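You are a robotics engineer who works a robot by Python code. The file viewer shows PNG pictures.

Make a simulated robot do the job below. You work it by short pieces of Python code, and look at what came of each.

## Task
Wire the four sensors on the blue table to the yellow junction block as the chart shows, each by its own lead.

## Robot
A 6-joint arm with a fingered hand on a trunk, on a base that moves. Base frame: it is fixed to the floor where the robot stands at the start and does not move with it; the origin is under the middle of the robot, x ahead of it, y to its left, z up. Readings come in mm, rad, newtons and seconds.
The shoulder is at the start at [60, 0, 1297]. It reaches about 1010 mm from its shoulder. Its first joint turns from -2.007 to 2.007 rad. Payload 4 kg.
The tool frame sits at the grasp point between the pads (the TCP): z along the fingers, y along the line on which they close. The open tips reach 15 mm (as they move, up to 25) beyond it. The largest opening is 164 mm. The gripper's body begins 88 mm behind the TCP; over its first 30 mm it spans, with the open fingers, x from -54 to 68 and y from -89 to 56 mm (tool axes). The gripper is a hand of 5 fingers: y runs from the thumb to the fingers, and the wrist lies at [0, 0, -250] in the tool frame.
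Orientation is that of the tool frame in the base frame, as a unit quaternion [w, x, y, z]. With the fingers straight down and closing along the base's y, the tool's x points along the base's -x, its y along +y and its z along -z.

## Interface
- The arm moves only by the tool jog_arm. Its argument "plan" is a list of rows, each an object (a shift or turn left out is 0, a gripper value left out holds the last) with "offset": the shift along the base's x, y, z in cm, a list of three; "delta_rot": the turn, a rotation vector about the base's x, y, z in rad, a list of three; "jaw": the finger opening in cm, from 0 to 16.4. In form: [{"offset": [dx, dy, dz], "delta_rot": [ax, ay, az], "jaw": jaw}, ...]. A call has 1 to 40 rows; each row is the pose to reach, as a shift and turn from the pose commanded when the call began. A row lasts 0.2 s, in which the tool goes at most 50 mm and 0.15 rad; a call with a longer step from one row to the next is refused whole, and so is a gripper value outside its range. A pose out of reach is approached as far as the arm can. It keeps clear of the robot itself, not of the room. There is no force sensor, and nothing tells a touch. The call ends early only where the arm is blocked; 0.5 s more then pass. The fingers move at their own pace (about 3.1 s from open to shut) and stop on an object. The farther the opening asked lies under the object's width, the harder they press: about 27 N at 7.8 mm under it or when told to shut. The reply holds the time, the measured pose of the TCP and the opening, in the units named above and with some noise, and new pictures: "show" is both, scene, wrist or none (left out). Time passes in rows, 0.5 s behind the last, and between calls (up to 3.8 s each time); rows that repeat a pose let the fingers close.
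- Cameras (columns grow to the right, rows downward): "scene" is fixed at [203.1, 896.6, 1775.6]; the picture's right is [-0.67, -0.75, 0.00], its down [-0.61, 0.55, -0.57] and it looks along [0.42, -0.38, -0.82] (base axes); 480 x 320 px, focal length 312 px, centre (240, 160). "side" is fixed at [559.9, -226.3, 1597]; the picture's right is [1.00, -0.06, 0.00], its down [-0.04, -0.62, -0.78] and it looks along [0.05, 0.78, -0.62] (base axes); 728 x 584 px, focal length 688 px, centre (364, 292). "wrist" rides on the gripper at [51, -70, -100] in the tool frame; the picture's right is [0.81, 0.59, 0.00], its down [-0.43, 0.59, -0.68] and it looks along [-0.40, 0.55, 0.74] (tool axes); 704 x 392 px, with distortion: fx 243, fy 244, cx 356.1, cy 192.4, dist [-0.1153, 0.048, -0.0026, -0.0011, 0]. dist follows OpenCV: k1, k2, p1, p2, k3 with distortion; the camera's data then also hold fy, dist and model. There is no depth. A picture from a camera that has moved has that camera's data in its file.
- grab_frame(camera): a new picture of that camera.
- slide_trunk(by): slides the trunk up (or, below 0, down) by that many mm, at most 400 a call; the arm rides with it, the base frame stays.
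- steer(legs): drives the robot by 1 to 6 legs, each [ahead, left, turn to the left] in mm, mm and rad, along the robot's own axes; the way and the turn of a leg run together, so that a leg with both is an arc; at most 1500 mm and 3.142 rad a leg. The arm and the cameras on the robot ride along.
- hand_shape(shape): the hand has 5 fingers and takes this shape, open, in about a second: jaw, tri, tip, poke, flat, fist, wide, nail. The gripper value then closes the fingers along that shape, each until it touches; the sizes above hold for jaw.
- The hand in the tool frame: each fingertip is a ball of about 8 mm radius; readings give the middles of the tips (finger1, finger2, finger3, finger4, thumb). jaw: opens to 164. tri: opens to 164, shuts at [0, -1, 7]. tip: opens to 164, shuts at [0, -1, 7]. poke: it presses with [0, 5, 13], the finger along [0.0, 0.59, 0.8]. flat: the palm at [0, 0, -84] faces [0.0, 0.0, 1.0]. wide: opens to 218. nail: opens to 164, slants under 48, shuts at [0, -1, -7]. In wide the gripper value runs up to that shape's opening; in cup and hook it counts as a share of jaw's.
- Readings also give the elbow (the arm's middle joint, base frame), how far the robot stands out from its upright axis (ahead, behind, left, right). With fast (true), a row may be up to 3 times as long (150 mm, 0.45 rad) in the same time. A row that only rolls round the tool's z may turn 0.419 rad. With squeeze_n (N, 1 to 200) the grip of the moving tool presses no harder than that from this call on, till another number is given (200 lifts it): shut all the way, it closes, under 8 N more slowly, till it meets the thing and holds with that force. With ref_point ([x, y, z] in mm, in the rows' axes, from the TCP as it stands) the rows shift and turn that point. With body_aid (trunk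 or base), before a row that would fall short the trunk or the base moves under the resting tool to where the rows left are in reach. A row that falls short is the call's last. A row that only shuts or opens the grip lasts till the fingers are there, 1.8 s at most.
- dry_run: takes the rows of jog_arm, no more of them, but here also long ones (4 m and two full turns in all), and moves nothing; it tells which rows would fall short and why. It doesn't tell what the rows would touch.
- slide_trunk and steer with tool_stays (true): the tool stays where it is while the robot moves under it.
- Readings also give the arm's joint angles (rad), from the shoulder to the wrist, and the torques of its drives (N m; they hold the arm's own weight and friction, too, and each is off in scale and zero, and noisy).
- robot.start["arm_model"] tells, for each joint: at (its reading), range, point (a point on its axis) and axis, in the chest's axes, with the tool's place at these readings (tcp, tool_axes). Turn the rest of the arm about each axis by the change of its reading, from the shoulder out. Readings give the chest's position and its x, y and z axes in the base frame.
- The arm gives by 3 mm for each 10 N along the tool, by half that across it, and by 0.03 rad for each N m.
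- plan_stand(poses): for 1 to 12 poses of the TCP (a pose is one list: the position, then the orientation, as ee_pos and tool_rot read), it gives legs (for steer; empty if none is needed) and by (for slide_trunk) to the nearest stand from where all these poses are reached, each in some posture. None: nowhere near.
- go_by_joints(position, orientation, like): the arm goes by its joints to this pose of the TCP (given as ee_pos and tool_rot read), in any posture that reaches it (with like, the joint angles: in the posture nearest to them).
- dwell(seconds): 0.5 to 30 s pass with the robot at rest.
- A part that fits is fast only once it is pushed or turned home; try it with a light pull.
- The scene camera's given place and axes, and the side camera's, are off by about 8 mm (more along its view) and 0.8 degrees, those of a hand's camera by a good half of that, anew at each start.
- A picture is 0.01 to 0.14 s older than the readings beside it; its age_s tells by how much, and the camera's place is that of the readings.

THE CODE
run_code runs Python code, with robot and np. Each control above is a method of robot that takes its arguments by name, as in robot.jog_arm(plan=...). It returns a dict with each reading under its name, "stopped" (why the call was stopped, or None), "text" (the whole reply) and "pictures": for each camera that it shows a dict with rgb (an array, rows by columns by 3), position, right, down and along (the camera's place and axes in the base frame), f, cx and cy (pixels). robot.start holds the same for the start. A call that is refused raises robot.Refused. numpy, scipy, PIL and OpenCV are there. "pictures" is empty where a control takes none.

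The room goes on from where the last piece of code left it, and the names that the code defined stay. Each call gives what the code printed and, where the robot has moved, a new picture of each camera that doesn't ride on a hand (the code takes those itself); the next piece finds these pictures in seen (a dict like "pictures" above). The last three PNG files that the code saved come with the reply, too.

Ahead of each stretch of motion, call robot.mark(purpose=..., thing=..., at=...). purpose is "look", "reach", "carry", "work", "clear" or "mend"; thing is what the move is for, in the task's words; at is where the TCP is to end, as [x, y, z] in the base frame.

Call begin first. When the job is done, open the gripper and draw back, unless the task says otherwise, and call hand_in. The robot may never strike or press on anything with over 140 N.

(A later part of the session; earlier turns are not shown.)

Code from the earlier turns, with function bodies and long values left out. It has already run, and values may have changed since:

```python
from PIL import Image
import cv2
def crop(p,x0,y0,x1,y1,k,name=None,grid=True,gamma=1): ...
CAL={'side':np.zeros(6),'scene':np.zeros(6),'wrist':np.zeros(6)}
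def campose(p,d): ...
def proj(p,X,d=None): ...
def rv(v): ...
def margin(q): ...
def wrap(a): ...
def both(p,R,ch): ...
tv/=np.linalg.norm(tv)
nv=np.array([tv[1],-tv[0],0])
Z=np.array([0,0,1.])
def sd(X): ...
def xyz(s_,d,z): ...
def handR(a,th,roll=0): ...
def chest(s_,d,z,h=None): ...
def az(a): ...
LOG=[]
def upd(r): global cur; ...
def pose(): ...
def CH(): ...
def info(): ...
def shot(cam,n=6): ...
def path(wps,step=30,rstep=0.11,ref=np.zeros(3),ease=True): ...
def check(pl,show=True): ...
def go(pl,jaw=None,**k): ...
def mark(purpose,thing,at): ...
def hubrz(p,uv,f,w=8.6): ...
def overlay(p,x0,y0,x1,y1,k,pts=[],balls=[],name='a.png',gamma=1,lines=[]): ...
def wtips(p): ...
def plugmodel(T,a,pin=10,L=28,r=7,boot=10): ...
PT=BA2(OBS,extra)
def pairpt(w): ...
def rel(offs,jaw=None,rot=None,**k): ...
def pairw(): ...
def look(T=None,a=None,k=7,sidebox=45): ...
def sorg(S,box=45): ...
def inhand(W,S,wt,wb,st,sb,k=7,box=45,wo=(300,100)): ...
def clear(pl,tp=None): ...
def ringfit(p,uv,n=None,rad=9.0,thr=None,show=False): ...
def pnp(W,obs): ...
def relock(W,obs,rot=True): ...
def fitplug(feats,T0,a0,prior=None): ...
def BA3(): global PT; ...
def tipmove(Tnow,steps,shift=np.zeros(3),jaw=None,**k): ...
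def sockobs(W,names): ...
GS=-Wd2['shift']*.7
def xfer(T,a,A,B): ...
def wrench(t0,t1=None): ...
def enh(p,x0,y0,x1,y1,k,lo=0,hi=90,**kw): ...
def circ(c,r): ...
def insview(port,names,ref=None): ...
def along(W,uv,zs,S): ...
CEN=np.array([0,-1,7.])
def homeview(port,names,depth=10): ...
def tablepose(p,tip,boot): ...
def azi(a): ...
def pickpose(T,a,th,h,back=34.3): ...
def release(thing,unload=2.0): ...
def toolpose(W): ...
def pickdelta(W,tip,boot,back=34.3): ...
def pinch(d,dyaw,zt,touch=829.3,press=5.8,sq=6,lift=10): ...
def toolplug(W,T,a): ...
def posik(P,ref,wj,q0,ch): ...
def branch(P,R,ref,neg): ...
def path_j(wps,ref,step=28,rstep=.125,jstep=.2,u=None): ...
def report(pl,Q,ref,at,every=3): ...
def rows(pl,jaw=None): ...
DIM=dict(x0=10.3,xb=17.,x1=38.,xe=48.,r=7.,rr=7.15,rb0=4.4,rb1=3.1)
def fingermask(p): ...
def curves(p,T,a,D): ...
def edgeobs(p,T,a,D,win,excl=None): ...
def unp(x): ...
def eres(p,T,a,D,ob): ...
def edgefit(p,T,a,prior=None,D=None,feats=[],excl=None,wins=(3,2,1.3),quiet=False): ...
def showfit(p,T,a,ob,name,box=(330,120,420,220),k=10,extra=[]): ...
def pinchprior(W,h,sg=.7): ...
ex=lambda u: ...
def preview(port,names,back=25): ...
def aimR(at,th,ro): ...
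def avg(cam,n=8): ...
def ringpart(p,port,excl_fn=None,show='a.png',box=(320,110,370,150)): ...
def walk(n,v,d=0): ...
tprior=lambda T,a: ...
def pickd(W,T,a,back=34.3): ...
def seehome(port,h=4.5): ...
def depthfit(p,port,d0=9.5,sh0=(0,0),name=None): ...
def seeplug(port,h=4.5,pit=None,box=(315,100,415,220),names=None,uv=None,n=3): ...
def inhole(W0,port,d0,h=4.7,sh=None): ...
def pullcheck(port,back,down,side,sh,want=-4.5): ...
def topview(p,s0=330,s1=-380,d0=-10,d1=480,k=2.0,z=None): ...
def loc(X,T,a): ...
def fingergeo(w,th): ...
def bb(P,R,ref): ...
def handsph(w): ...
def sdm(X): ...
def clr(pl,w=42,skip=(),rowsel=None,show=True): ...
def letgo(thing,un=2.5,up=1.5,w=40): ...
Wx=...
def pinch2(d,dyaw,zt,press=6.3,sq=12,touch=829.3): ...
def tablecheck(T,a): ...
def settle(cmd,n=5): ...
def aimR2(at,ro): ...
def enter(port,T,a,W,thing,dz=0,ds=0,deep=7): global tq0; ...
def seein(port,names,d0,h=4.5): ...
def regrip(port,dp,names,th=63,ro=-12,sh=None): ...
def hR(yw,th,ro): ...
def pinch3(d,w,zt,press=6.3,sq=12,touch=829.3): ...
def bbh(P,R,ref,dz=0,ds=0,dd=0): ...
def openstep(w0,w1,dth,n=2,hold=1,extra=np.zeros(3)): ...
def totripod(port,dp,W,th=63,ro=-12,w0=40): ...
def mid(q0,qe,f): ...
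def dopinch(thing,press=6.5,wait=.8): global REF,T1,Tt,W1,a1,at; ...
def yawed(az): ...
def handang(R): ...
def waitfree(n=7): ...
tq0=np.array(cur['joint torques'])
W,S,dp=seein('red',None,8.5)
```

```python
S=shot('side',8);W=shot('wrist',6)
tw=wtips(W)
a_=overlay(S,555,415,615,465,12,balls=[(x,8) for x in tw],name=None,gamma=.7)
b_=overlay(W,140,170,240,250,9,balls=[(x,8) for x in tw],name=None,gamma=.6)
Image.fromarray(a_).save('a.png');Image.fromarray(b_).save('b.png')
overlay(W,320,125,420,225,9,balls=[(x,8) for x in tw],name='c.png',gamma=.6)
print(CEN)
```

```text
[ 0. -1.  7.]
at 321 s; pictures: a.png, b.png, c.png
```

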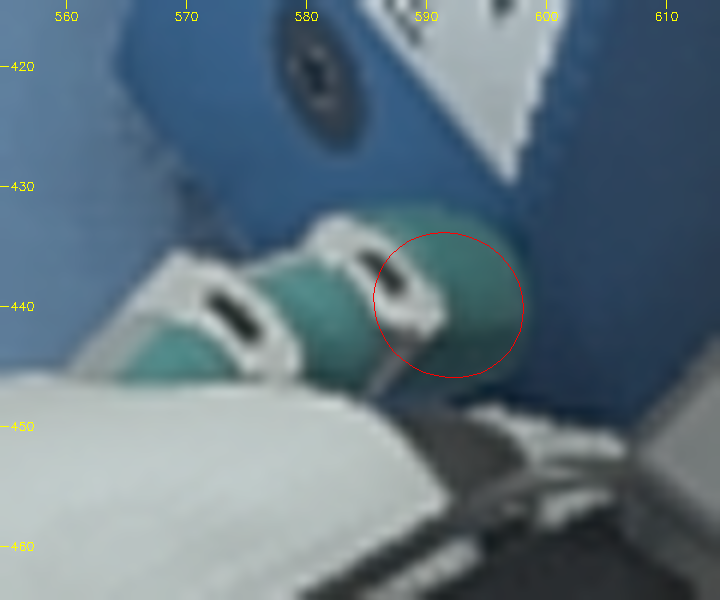

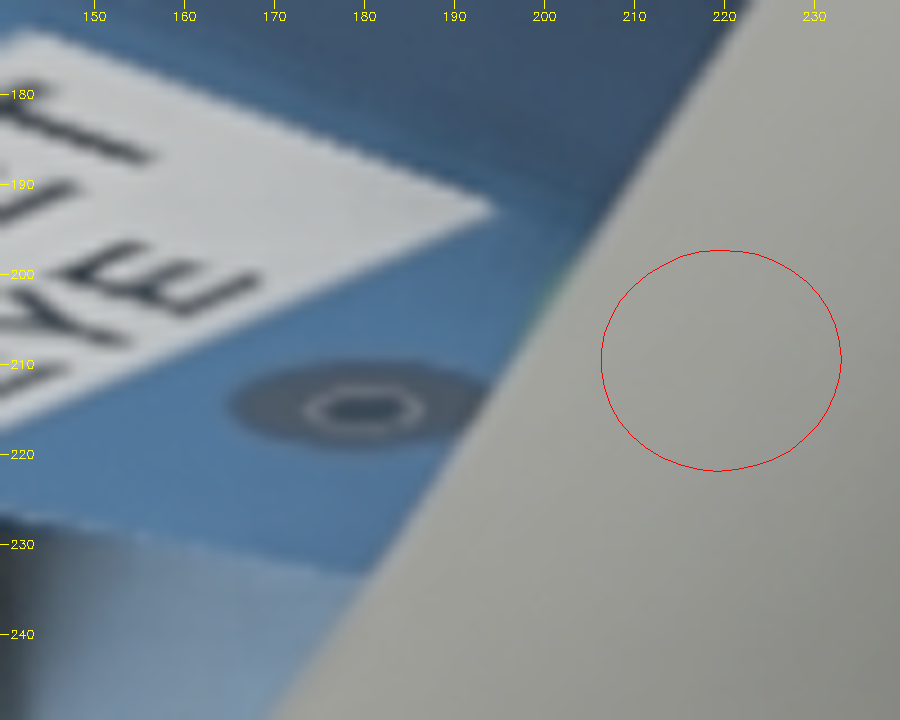

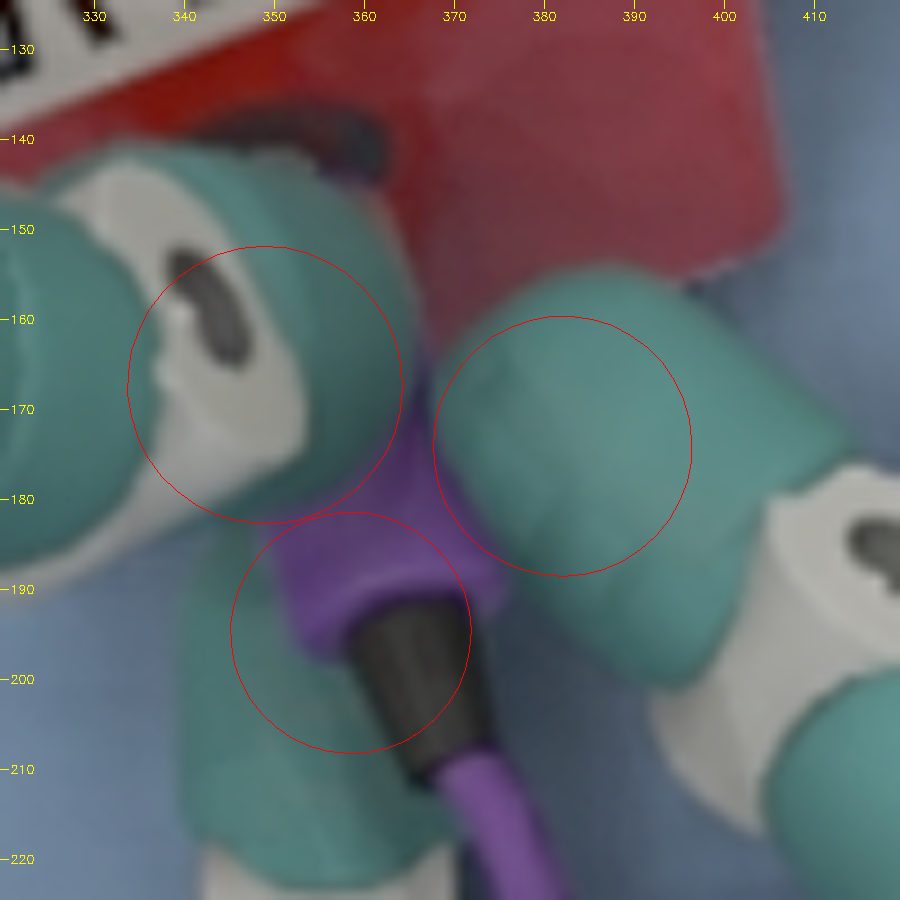

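```python
p0,R0=pose();C=p0+R0@CEN
mark('mend','purple lead plug in GATE SWITCH',p0-3*nv)
w=np.radians(4.5)*Z
check([(C-rv(w)@R0@CEN,rv(w)@R0)])
tipmove(C,[(-3*nv,w*.3),(-6*nv,w*.7),(-7*nv,w)]);wrench(tq0)
W,S,dp=seein('red',None,6.)
print([ (sd(x)-sd(PT['red'])).round(1) for x in wtips(W)])
```

```text
rows 1 margin deg 1.4 err 0.0 max dq 0.14 min|j6| 46.0 end q [ 24.  50.   0. 111. -25. -46. 171.] wrist min d,z 247.0 984.0
t 322.2 stopped None tcp [922.2 258.2 872.3] sd [-331.35   23.98  872.3 ] w 15.6 q [ 24.  50.   0. 112. -24. -46. 170.] 
 tips [[88.9, -28.9, 5.0], [9.9, 10.2, 5.7], [-11.5, 14.5, 6.1], [-89.4, -29.6, 5.4], [-0.2, -6.7, 1.6]] 
 torq [-1.14, -23.65, 0.84, -8.11, 0.1, -1.38, -0.11]
force by hand: push 6.9 left -1.3 up -1.8
red depth 6.88 shift [-1.46 -2.33] n 14 0 rms 0.18
relock [-1.02 -0.68 -0.84 -0.5   0.75 -0.01] 0.004152578059063217
pair by picture [-4.08 24.53 -5.05]
[array([-78.5,   1.1,  57.4]), array([-14.5,  23.6,   1.2]), array([ 4.7, 26.7, -8.8]), array([91.9, 13.3,  6.4]), array([ 0.3, 20.5, 14.4])]
at 322 s; pictures: scene, side, a.png, b.png
```

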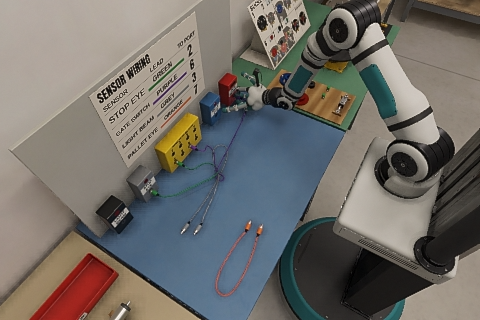

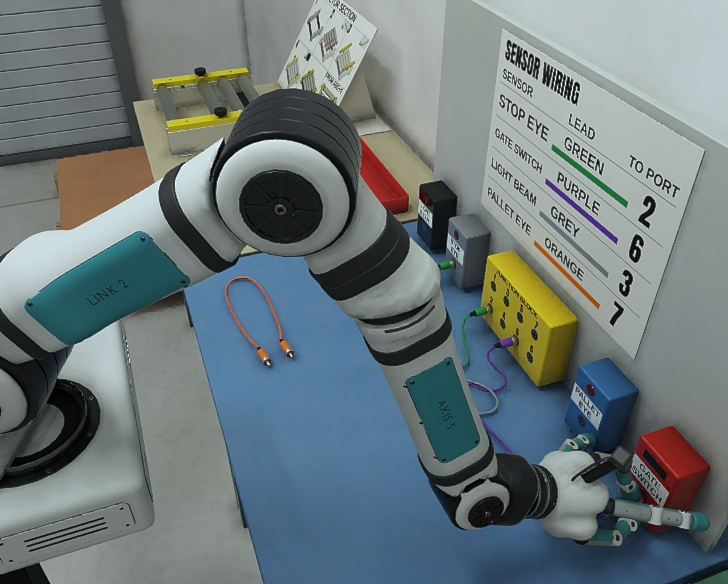

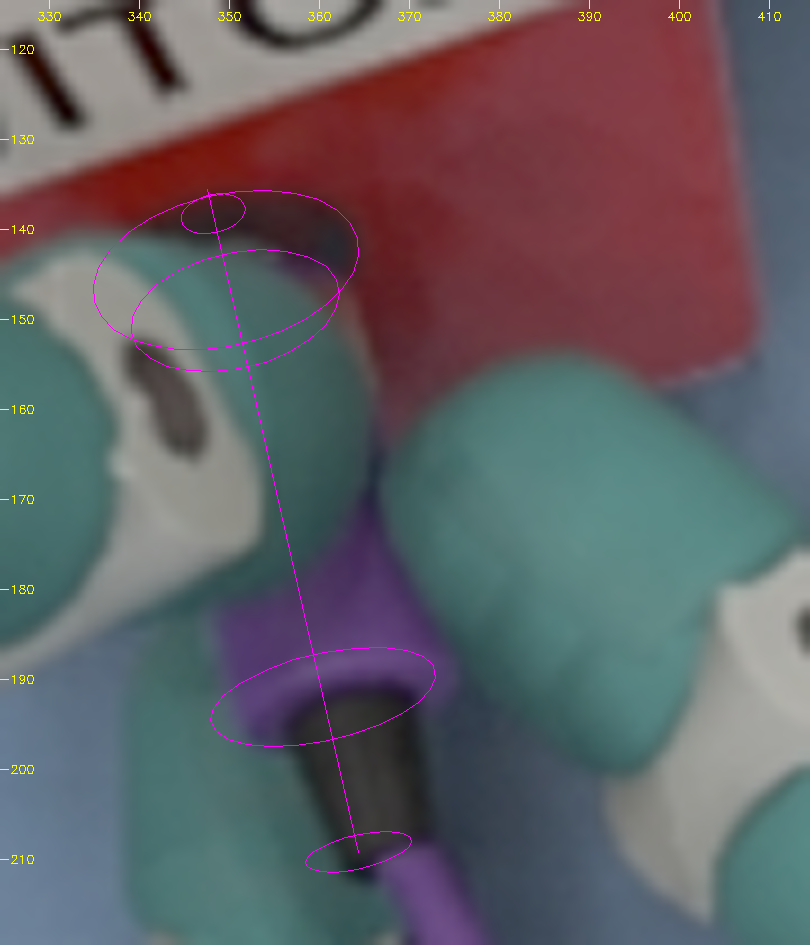

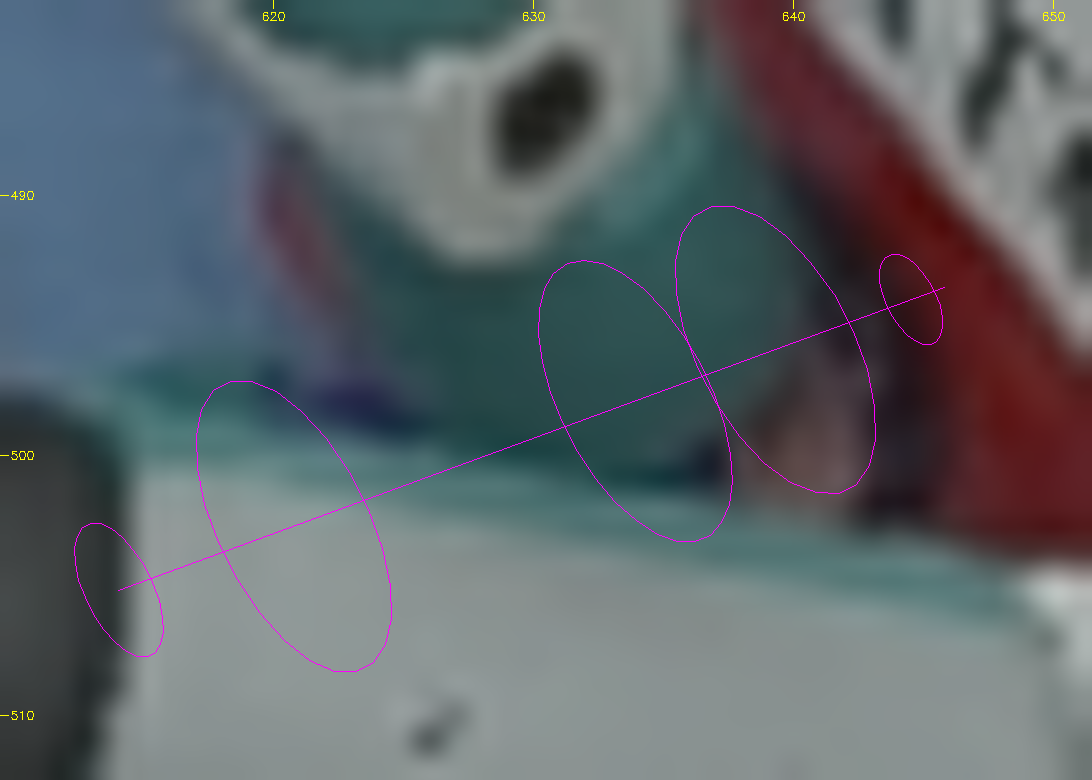

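```python
mark('work','purple lead plug into GATE SWITCH',pose()[0]+4*nv+1.3*tv)
rel([1.2*tv+1.5*nv,1.5*tv+4.5*nv+.3*Z,1.3*tv+7.5*nv+.7*Z,1.2*tv+9*nv+.9*Z]);wrench(tq0)
W,S,dp=seein('red',None,8.5)
print([ (sd(x)-sd(PT['red'])).round(1) for x in wtips(W)])
```

```text
t 323.1 stopped None tcp [925.4 260.6 871.5] sd [-329.99   20.22  871.5 ] w 15.7 q [ 23.  50.   0. 111. -24. -45. 170.] 
 tips [[88.9, -28.9, 5.0], [9.9, 10.2, 5.7], [-11.6, 15.1, 6.3], [-89.4, -29.6, 5.4], [-0.1, -6.1, 0.1]] 
 torq [-4.01, -24.6, 0.99, -10.82, -0.04, -1.74, -0.06]
force by hand: push 17.0 left -0.5 up -5.7
red depth 9.74 shift [ 1.16 -0.31] n 13 3 rms 0.31
relock [-0.2   0.61  0.1   0.33  0.08  0.19] 0.002095078655429461
pair by picture [-2.75 19.63 -4.76]
[array([-77.1,  -2.6,  56.7]), array([-13.1,  19.9,   0.4]), array([  5.9,  23.1, -10.3]), array([93.2,  9.5,  5.5]), array([ 1.5, 18.3, 13.8])]
at 323 s; pictures: scene, side, a.png, b.png
```

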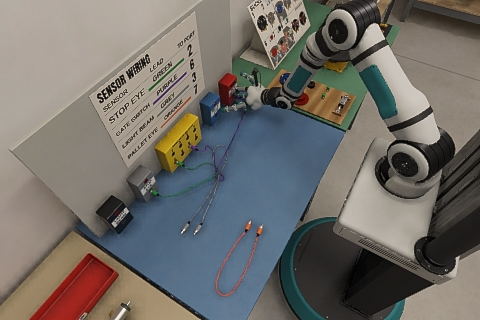

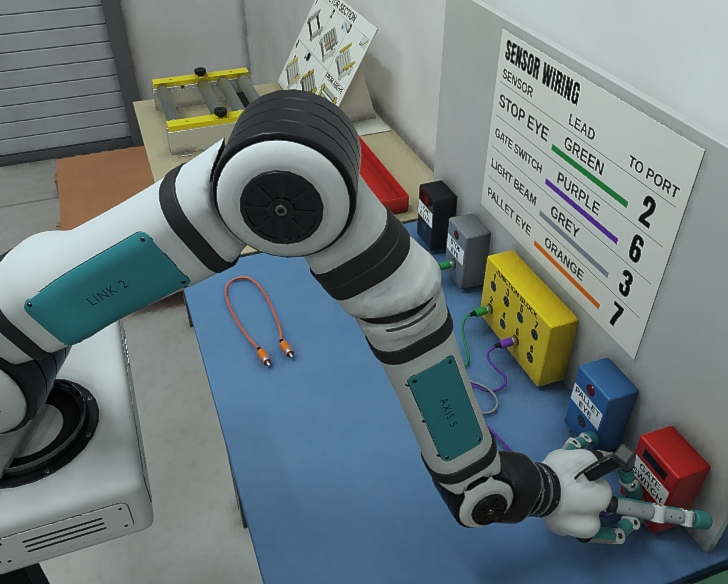

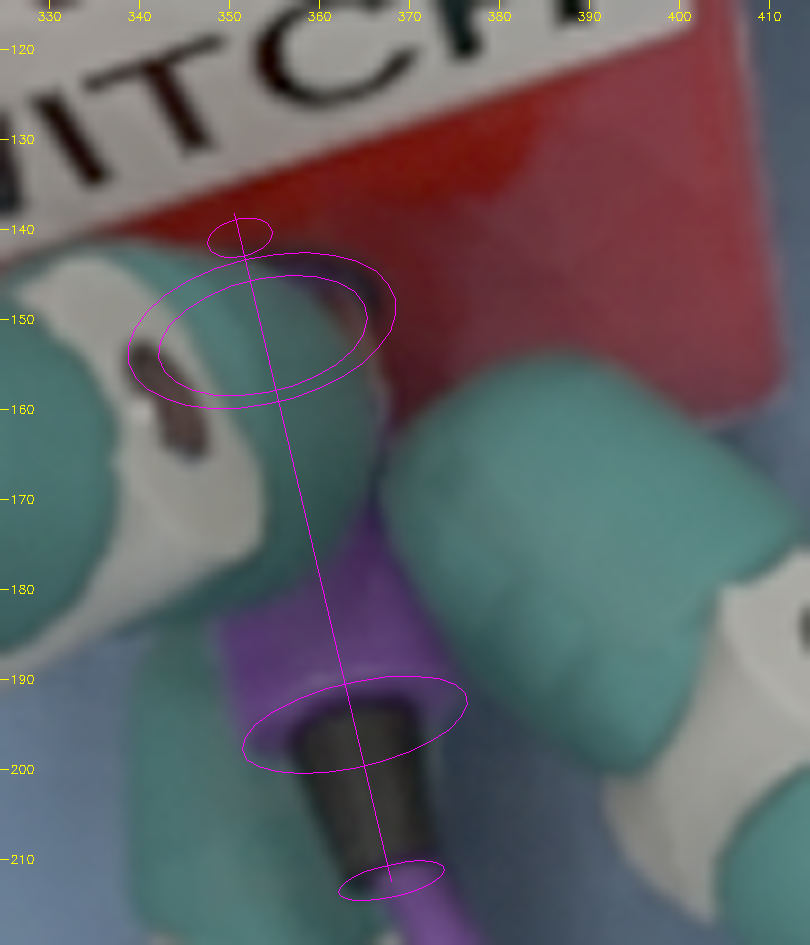

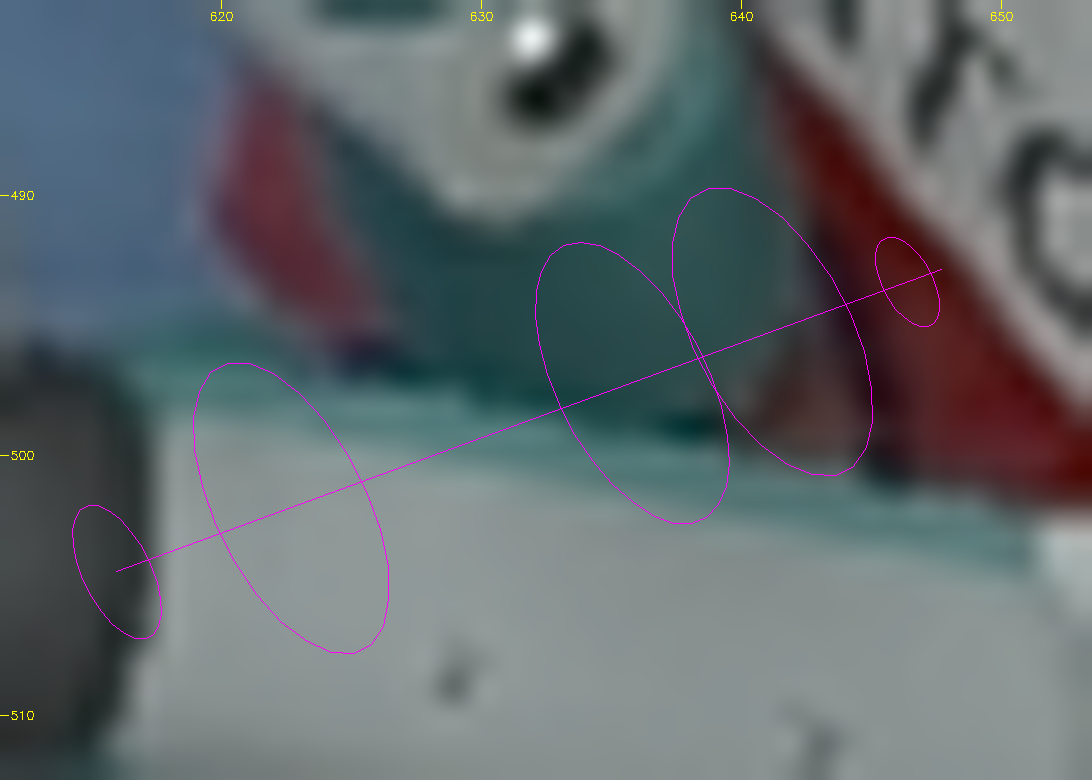

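```python
F,dp,Wp=pullcheck('red',10.5,1.2,0,np.array([0.,-.5]))
W,S,dp=seein('red',None,9.7)
print([ (sd(x)-sd(PT['red'])).round(1) for x in wtips(W)])
```

```text
t 324.3 stopped None tcp [924.3 260.6 873.3] sd [-329.67   21.27  873.3 ] w 14.7 q [ 23.  50.   0. 112. -24. -46. 169.] 
 tips [[88.6, -27.5, 4.9], [9.5, 8.9, 6.9], [-11.2, 14.0, 5.3], [-89.2, -29.1, 4.4], [-0.1, -7.4, 1.8]] 
 torq [0.46, -22.82, 0.74, -3.97, 0.07, -0.63, -0.05]
force by hand: push -4.1 left -0.4 up 1.1
red depth 11.85 shift [-0.54  0.11] n 13 3 rms 0.15
red depth 11.03 shift [-0.55 -0.03] n 13 2 rms 0.13
relock [ 0.01 -0.28 -0.09 -0.16  0.02 -0.08] 0.0010038235059255385
pair by picture [-3.11 21.73 -3.66]
[array([-76.9,  -0.5,  57.5]), array([-12.1,  19.3,   2.7]), array([ 6.2, 24.4, -7. ]), array([93.3, 11.6,  7.3]), array([ 2.1, 17.3, 16. ])]
at 324 s; pictures: scene, side, a.png, b.png
```

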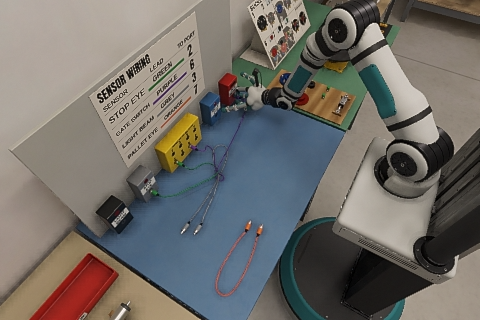

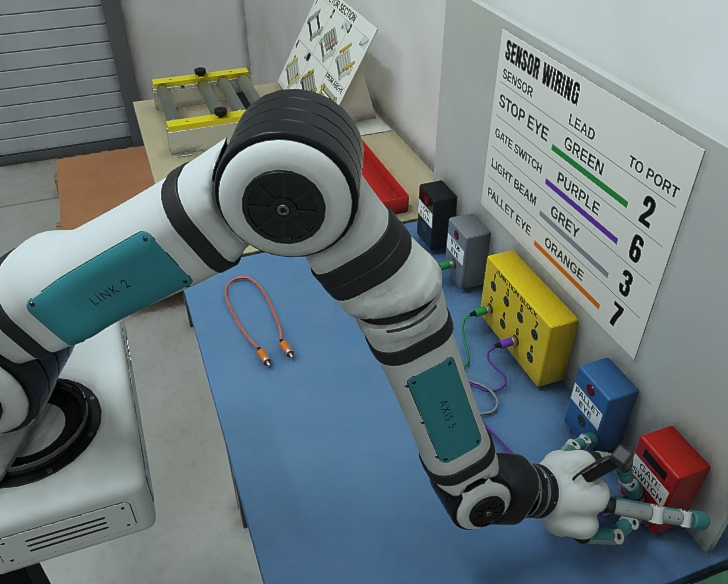

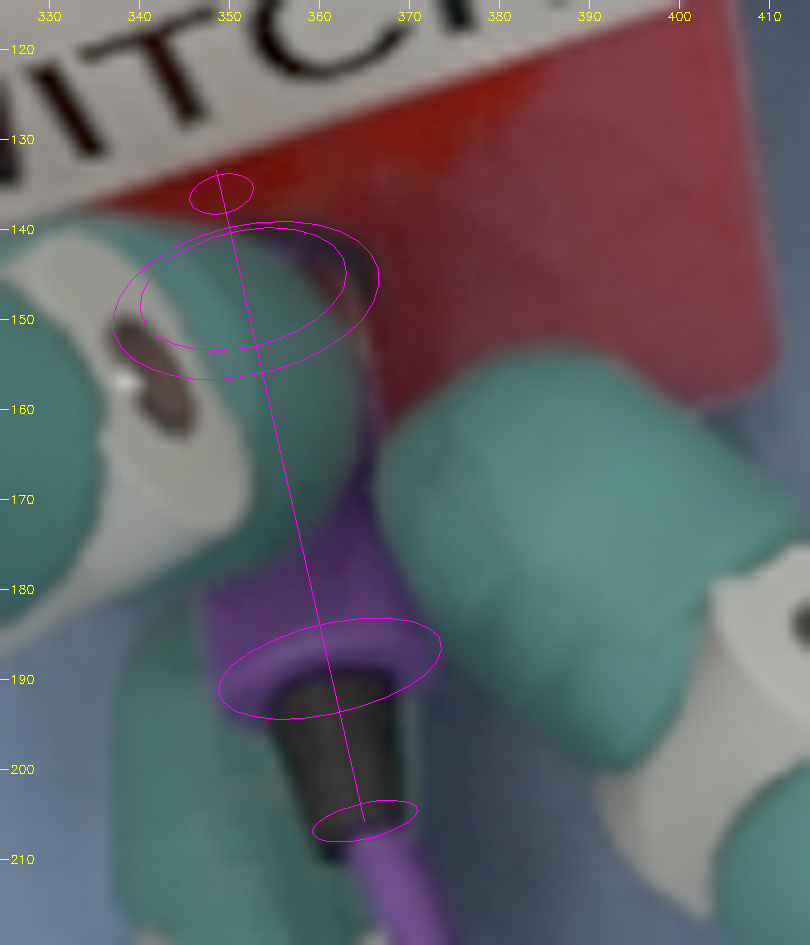

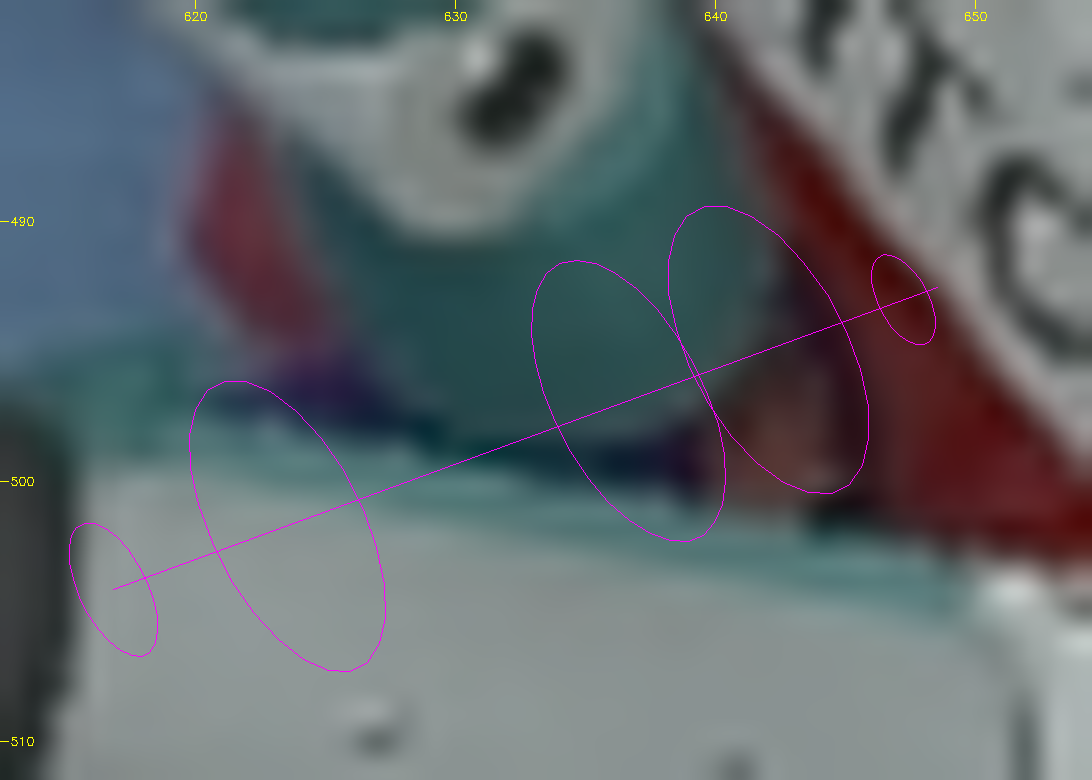

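```python
ok=letgo('purple lead plug in GATE SWITCH',un=1.8,up=-.8)
if not ok: waitfree()
W,S,dp=seein('red',None,9.7)
print([ (sd(x)-sd(PT['red'])).round(1) for x in wtips(W)])
Image.fromarray(W['rgb']).save('c.png')
```

```text
t 326.0 stopped None tcp [917.9 256.9 871.3] sd [-331.34   28.47  871.3 ] w 42.6 q [ 24.  49.   0. 113. -24. -47. 169.] 
 tips [[112.0, -37.5, -10.0], [16.2, 22.0, 6.1], [-17.5, 24.3, 5.8], [-113.0, -36.1, -10.8], [-0.5, -30.5, 7.6]] 
 torq [-0.82, -21.86, 0.86, -5.14, -0.03, -0.6, -0.06]
let go True
red depth 8.37 shift [-2.09 -0.64] n 21 15 rms 0.2
relock [-0.18 -1.08 -0.52 -0.65  0.25 -0.29] 0.004006887070772791
pair by picture [ -7.81  34.64 -13.17]
[array([-97. ,  13.7,  77.2]), array([-23.9,  32.5,  -8.2]), array([  7.6,  36.2, -19.8]), array([117.4,  31.2,  11.2]), array([ 7.2,  9.1, 30.9])]
at 326 s; pictures: scene, side, a.png, b.png, c.png
```

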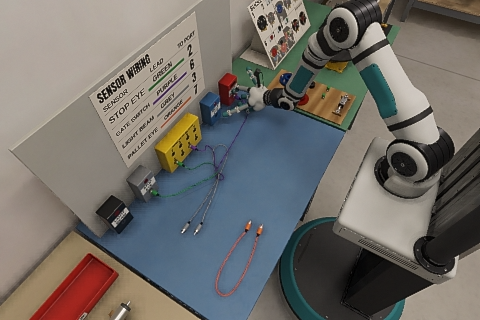

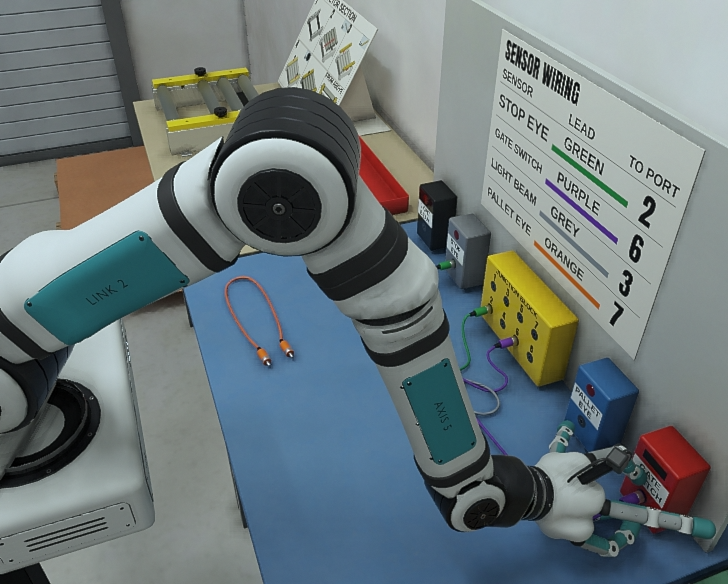

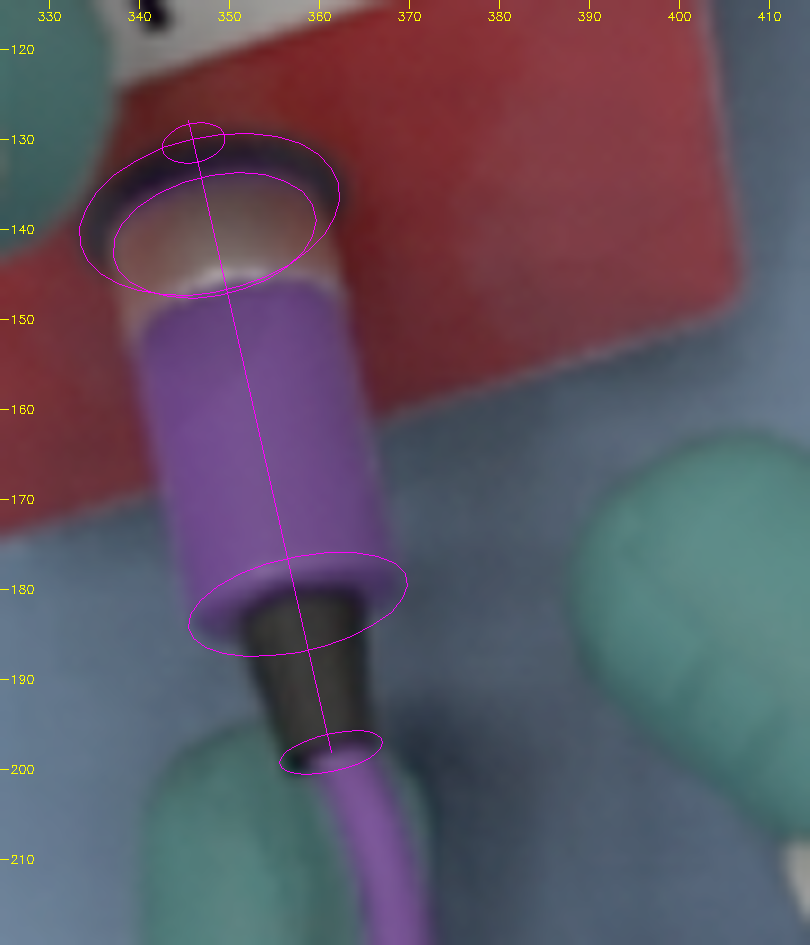

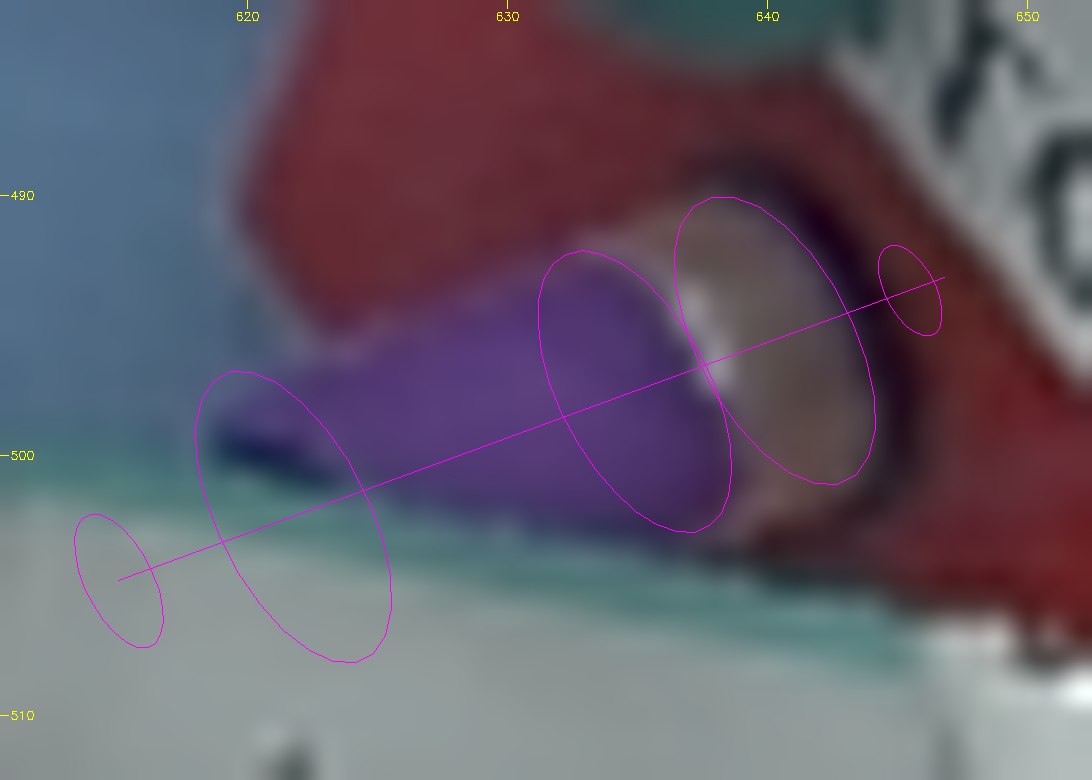

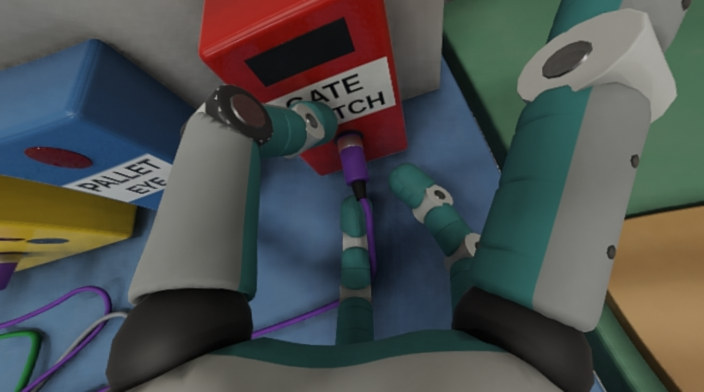

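```python
S=shot('side',12);W=shot('wrist',10)
ims=[]
for n in ['p2','p6','red']:
    H=PT[n]+9.6*nv;u,v=proj(S,H-18*nv).astype(int)
    ims.append(np.vstack([overlay(S,u-14,v-11,u+14,v+11,18,lines=plugmodel(H,nv)+[circ(H-18.2*nv,6.8),circ(PT[n],9)],name=None,gamma=.7),crop(S,u-14,v-11,u+14,v+11,18,gamma=.7)]))
Image.fromarray(np.hstack(ims)).save('a.png')
crop(W,326,120,376,170,18,'b.png',gamma=.45)
for d0 in (7,8.5,10): depthfit(W,'red',d0=d0)
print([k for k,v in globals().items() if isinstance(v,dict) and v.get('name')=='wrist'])
print(DIM, GS)
```

```text
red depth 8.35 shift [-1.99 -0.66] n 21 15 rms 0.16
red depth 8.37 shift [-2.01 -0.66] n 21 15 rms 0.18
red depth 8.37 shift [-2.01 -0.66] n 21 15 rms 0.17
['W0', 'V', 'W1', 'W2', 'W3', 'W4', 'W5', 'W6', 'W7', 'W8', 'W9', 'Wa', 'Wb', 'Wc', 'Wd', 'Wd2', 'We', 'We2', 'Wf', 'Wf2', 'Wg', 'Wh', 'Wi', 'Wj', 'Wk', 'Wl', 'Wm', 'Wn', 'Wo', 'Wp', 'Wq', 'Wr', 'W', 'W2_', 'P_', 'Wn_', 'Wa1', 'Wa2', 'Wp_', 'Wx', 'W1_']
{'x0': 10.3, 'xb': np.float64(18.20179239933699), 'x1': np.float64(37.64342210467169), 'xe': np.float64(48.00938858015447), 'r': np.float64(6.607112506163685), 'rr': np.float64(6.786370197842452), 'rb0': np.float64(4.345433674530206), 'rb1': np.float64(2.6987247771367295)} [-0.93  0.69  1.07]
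at 326 s; pictures: a.png, b.png
```

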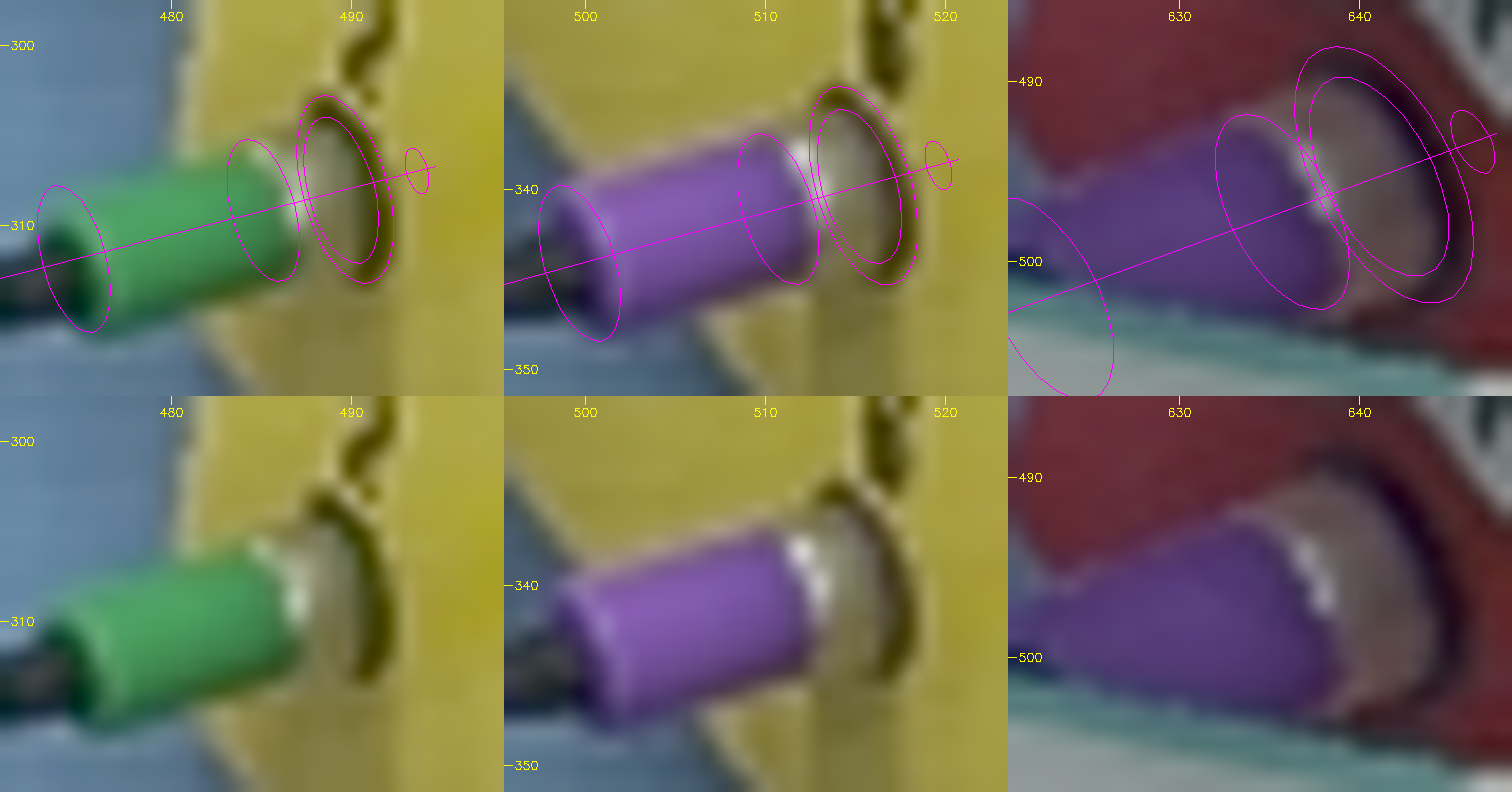

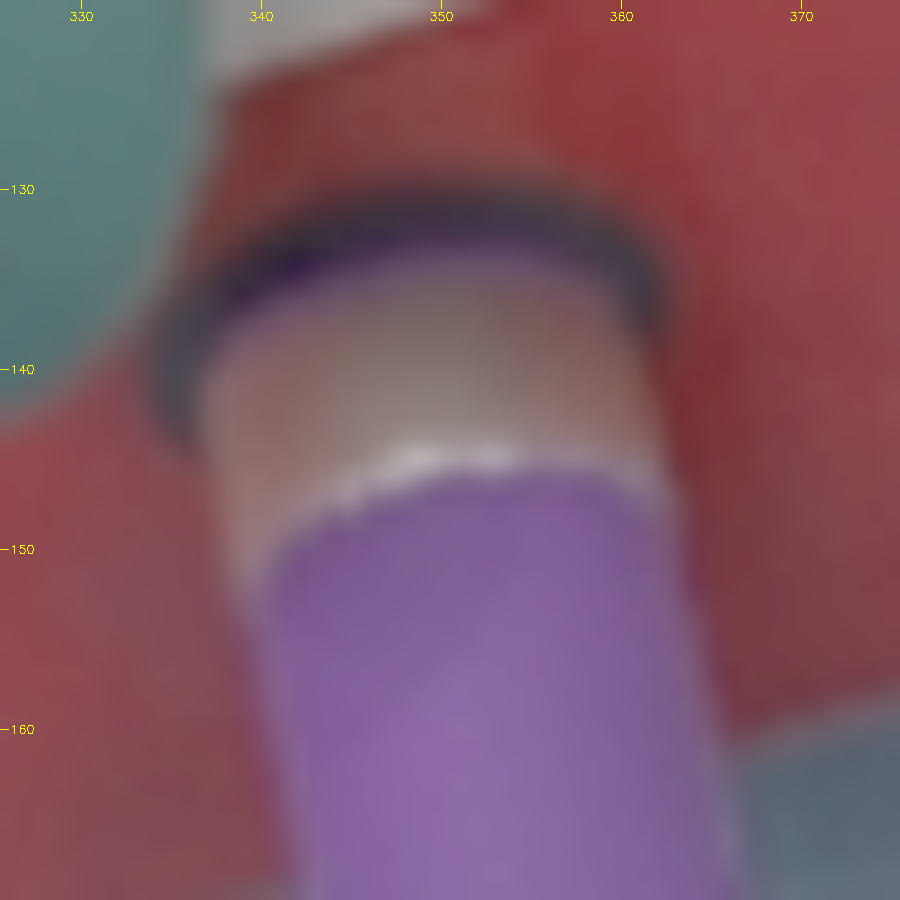

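```python
names=[k for k,v in globals().items() if isinstance(v,dict) and v.get('name')=='wrist']
for k in names:
    v=globals()[k]
    if 'pose' in v:
        p,R=v['pose'];print(k,sd(p).round(),np.degrees(np.arccos(-R[2,2])).round(),v['tips'][4].round())
import glob
print(sorted(glob.glob('*.png')))
print(len(LOG), type(LOG[-1]))
```

```text
W0 [-333.   26.  884.] 66.0 [ -1. -22.   8.]
V [ 63.  19. 867.] 69.0 [ -0. -12.   6.]
W1 [-248.  232.  846.] 50.0 [ -1. -16.   7.]
W2 [ 147.  341. 1134.] 0.0 [ -1. -90.   8.]
W3 [-110.  385.  920.] 58.0 [ -0. -34.   7.]
W4 [-110.  397.  867.] 52.0 [  0. -32.   6.]
W5 [-113.  399.  849.] 52.0 [ -0. -13.  -1.]
W6 [-113.  399.  862.] 52.0 [ -0. -29.   8.]
W7 [-112.  398.  851.] 52.0 [ -0. -29.   8.]
W8 [-112.  403.  848.] 52.0 [-1. -5.  6.]
W9 [-116.  413.  862.] 52.0 [  1. -29.   7.]
Wa [-20.  21. 868.] 63.0 [ -0. -11.   3.]
Wb [-115.  414.  847.] 52.0 [  0. -21.   6.]
Wc [-115.  411.  856.] 52.0 [  0. -16.   6.]
Wd [ 62.  54. 884.] 58.0 [  0. -16.   6.]
Wd2 [ 62.  54. 884.] 58.0 [  0. -16.   6.]
We [ 63.  30. 883.] 56.0 [  0. -16.   6.]
We2 [ 63.  30. 883.] 56.0 [  0. -16.   6.]
Wf [ 63.  25. 882.] 56.0 [  0. -16.   6.]
Wf2 [ 63.  25. 882.] 56.0 [  0. -16.   6.]
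Wg [ 63.  25. 882.] 56.0 [  0. -16.   6.]
Wh [ 64.  25. 881.] 55.0 [  0. -16.   6.]
Wi [ 63.  26. 886.] 60.0 [  0. -16.   6.]
Wj [ 60.  22. 886.] 63.0 [  0. -16.   6.]
Wk [ 60.  22. 886.] 63.0 [  0. -16.   6.]
Wl [-17.  32. 881.] 54.0 [ -0. -28.   7.]
Wm [ 64.  32. 865.] 69.0 [  0. -28.   6.]
Wn [ 65.  25. 867.] 69.0 [ -0. -13.   7.]
Wo [ 64.  23. 867.] 69.0 [ -0. -13.   7.]
Wp [-330.   21.  873.] 64.0 [-0. -7.  2.]
Wq [ 63.  19. 867.] 69.0 [ -0. -12.   6.]
Wr [ 66.  23. 868.] 69.0 [  1. -13.   7.]
W [-331.   28.  871.] 64.0 [ -0. -30.   8.]
W2_ [201.  54. 874.] 50.0 [ -0. -15.   3.]
P_ [ 63.  26. 886.] 60.0 [  0. -16.   6.]
Wn_ [201.  21. 882.] 57.0 [ -1. -18.   6.]
Wa1 [202.  20. 869.] 68.0 [  1. -10.   4.]
Wa2 [201.  18. 868.] 68.0 [-0. -9.  3.]
Wp_ [201.  20. 868.] 68.0 [ 0. -9.  4.]
Wx [200.  27. 868.] 68.0 [  1. -27.   7.]
W1_ [-333.   26.  884.] 66.0 [ -1. -22.   8.]
['a.png', 'b.png', 'c.png', 'scene0.png', 'side0.png', 'w0.png']
165 <class 'dict'>
at 326 s; pictures: none, as the robot has not moved
```

```python
depthfit(Wx,'grey',d0=9.6)
ims=[]
for P_,n in ((Wx,'grey'),(W,'red')):
    u,v=proj(P_,PT[n]).astype(int)
    ims.append(crop(P_,u-25,v-16,u+30,v+74,12,gamma=.45))
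Image.fromarray(np.hstack(ims)).save('a.png')
```

```text
grey depth 9.84 shift [-0.7  -0.78] n 13 15 rms 0.08
at 326 s; pictures: a.png
```

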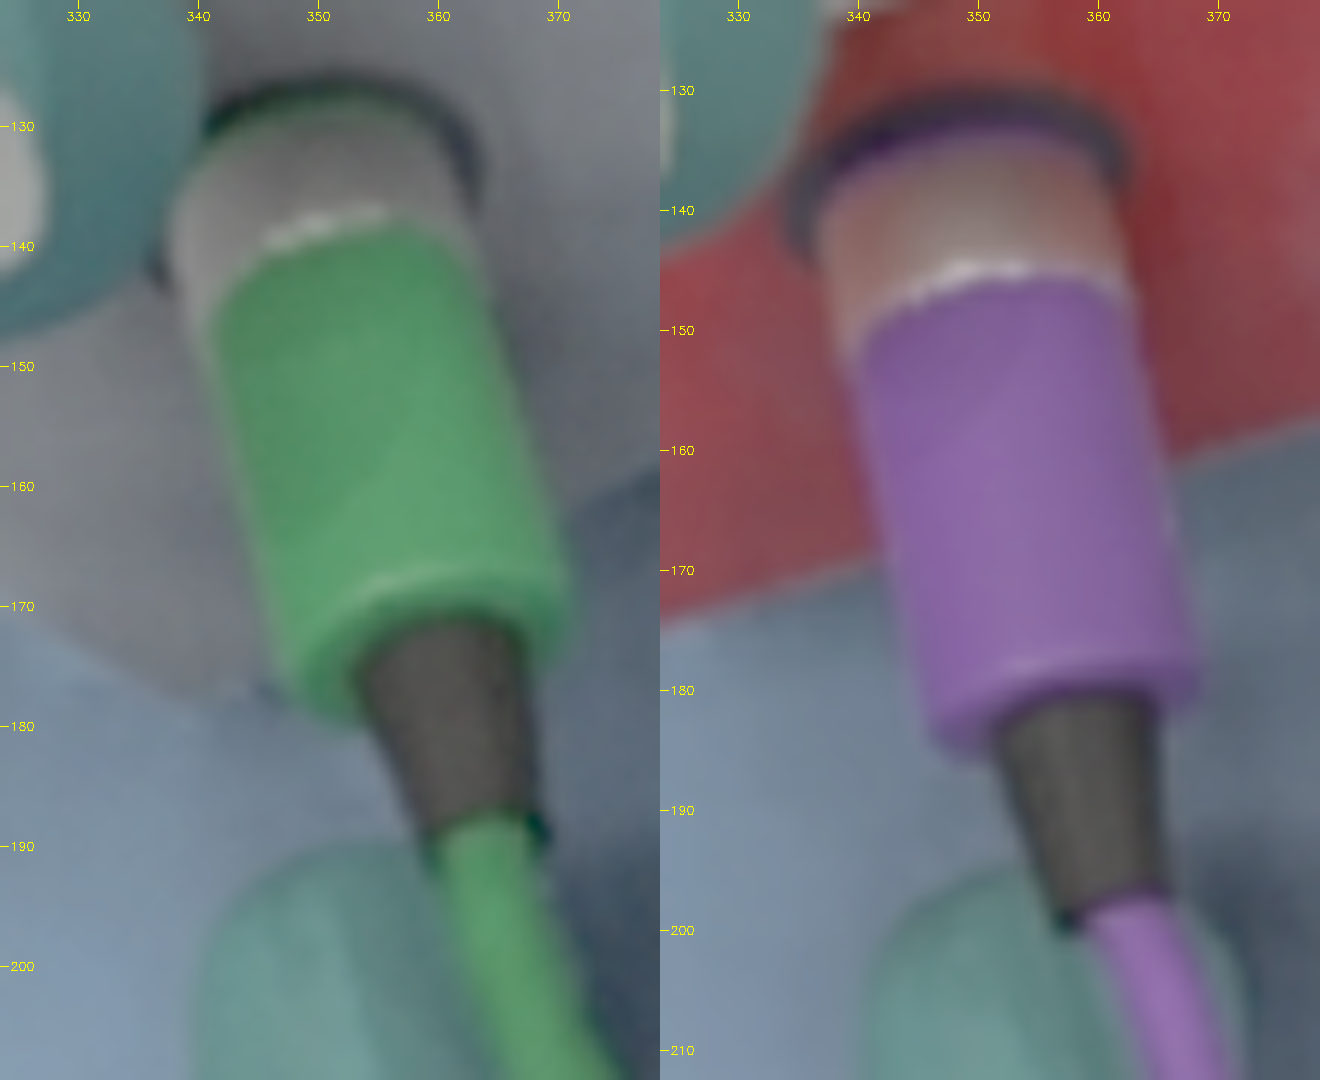

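```python
from scipy.ndimage import map_coordinates
def prof(P_,port,dp=9.6,angs=(-25,-12,0,12,25),ds=np.arange(-6,42,.25)):
    cc,_=campose(P_,CAL[P_['name']]);O=PT[port];v=cc-O;v-=nv*(v@nv);v/=np.linalg.norm(v)
    out=[]
    for an in angs:
        e=rv(nv*np.radians(an))@v
        X=O[None]-np.outer(ds,nv)+6.75*e;uv=proj(P_,X)
        out.append(np.array([map_coordinates(P_['rgb'][...,c].astype(float),[uv[:,1],uv[:,0]],order=3) for c in range(3)]).T)
    # where the disc's rim would fall in this parametrisation
    rim=proj(P_,O+9*v);X=O[None]-np.outer(ds,nv)+6.75*v;k=np.linalg.norm(proj(P_,X)-rim,axis=1).argmin()
    return ds,np.mean(out,0),ds[k]
img=np.full((1000,1300,3),255,np.uint8)
for i,(P_,n) in enumerate(((S,'p2'),(S,'p6'),(S,'red'),(Wx,'grey'),(W,'red'))):
    ds,c,rim=prof(P_,n);y0=195*(i+1);print(P_['name'],n,'rim at',rim)
    for ch,col in enumerate(((255,0,0),(0,160,0),(0,0,255))):
        cv2.polylines(img,[np.c_[(ds+6)*27,y0-c[:,ch]*.9].astype(np.int32)],False,col,1)
    cv2.line(img,(int((rim+6)*27),y0),(int((rim+6)*27),y0-150),(0,0,0),1);cv2.putText(img,P_['name']+' '+n,(1100,y0-150),0,.7,(0,0,0),1)
for d in range(-6,42,2):
    cv2.line(img,((d+6)*27,0),((d+6)*27,1000),(225,225,225),1);cv2.putText(img,str(d),((d+6)*27,995),0,.45,(0,0,0),1)
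Image.fromarray(img).save('a.png')
```

```text
side p2 rim at -1.0
side p6 rim at -1.25
side red rim at -1.5
wrist grey rim at -2.0
wrist red rim at -1.75
at 326 s; pictures: a.png
```

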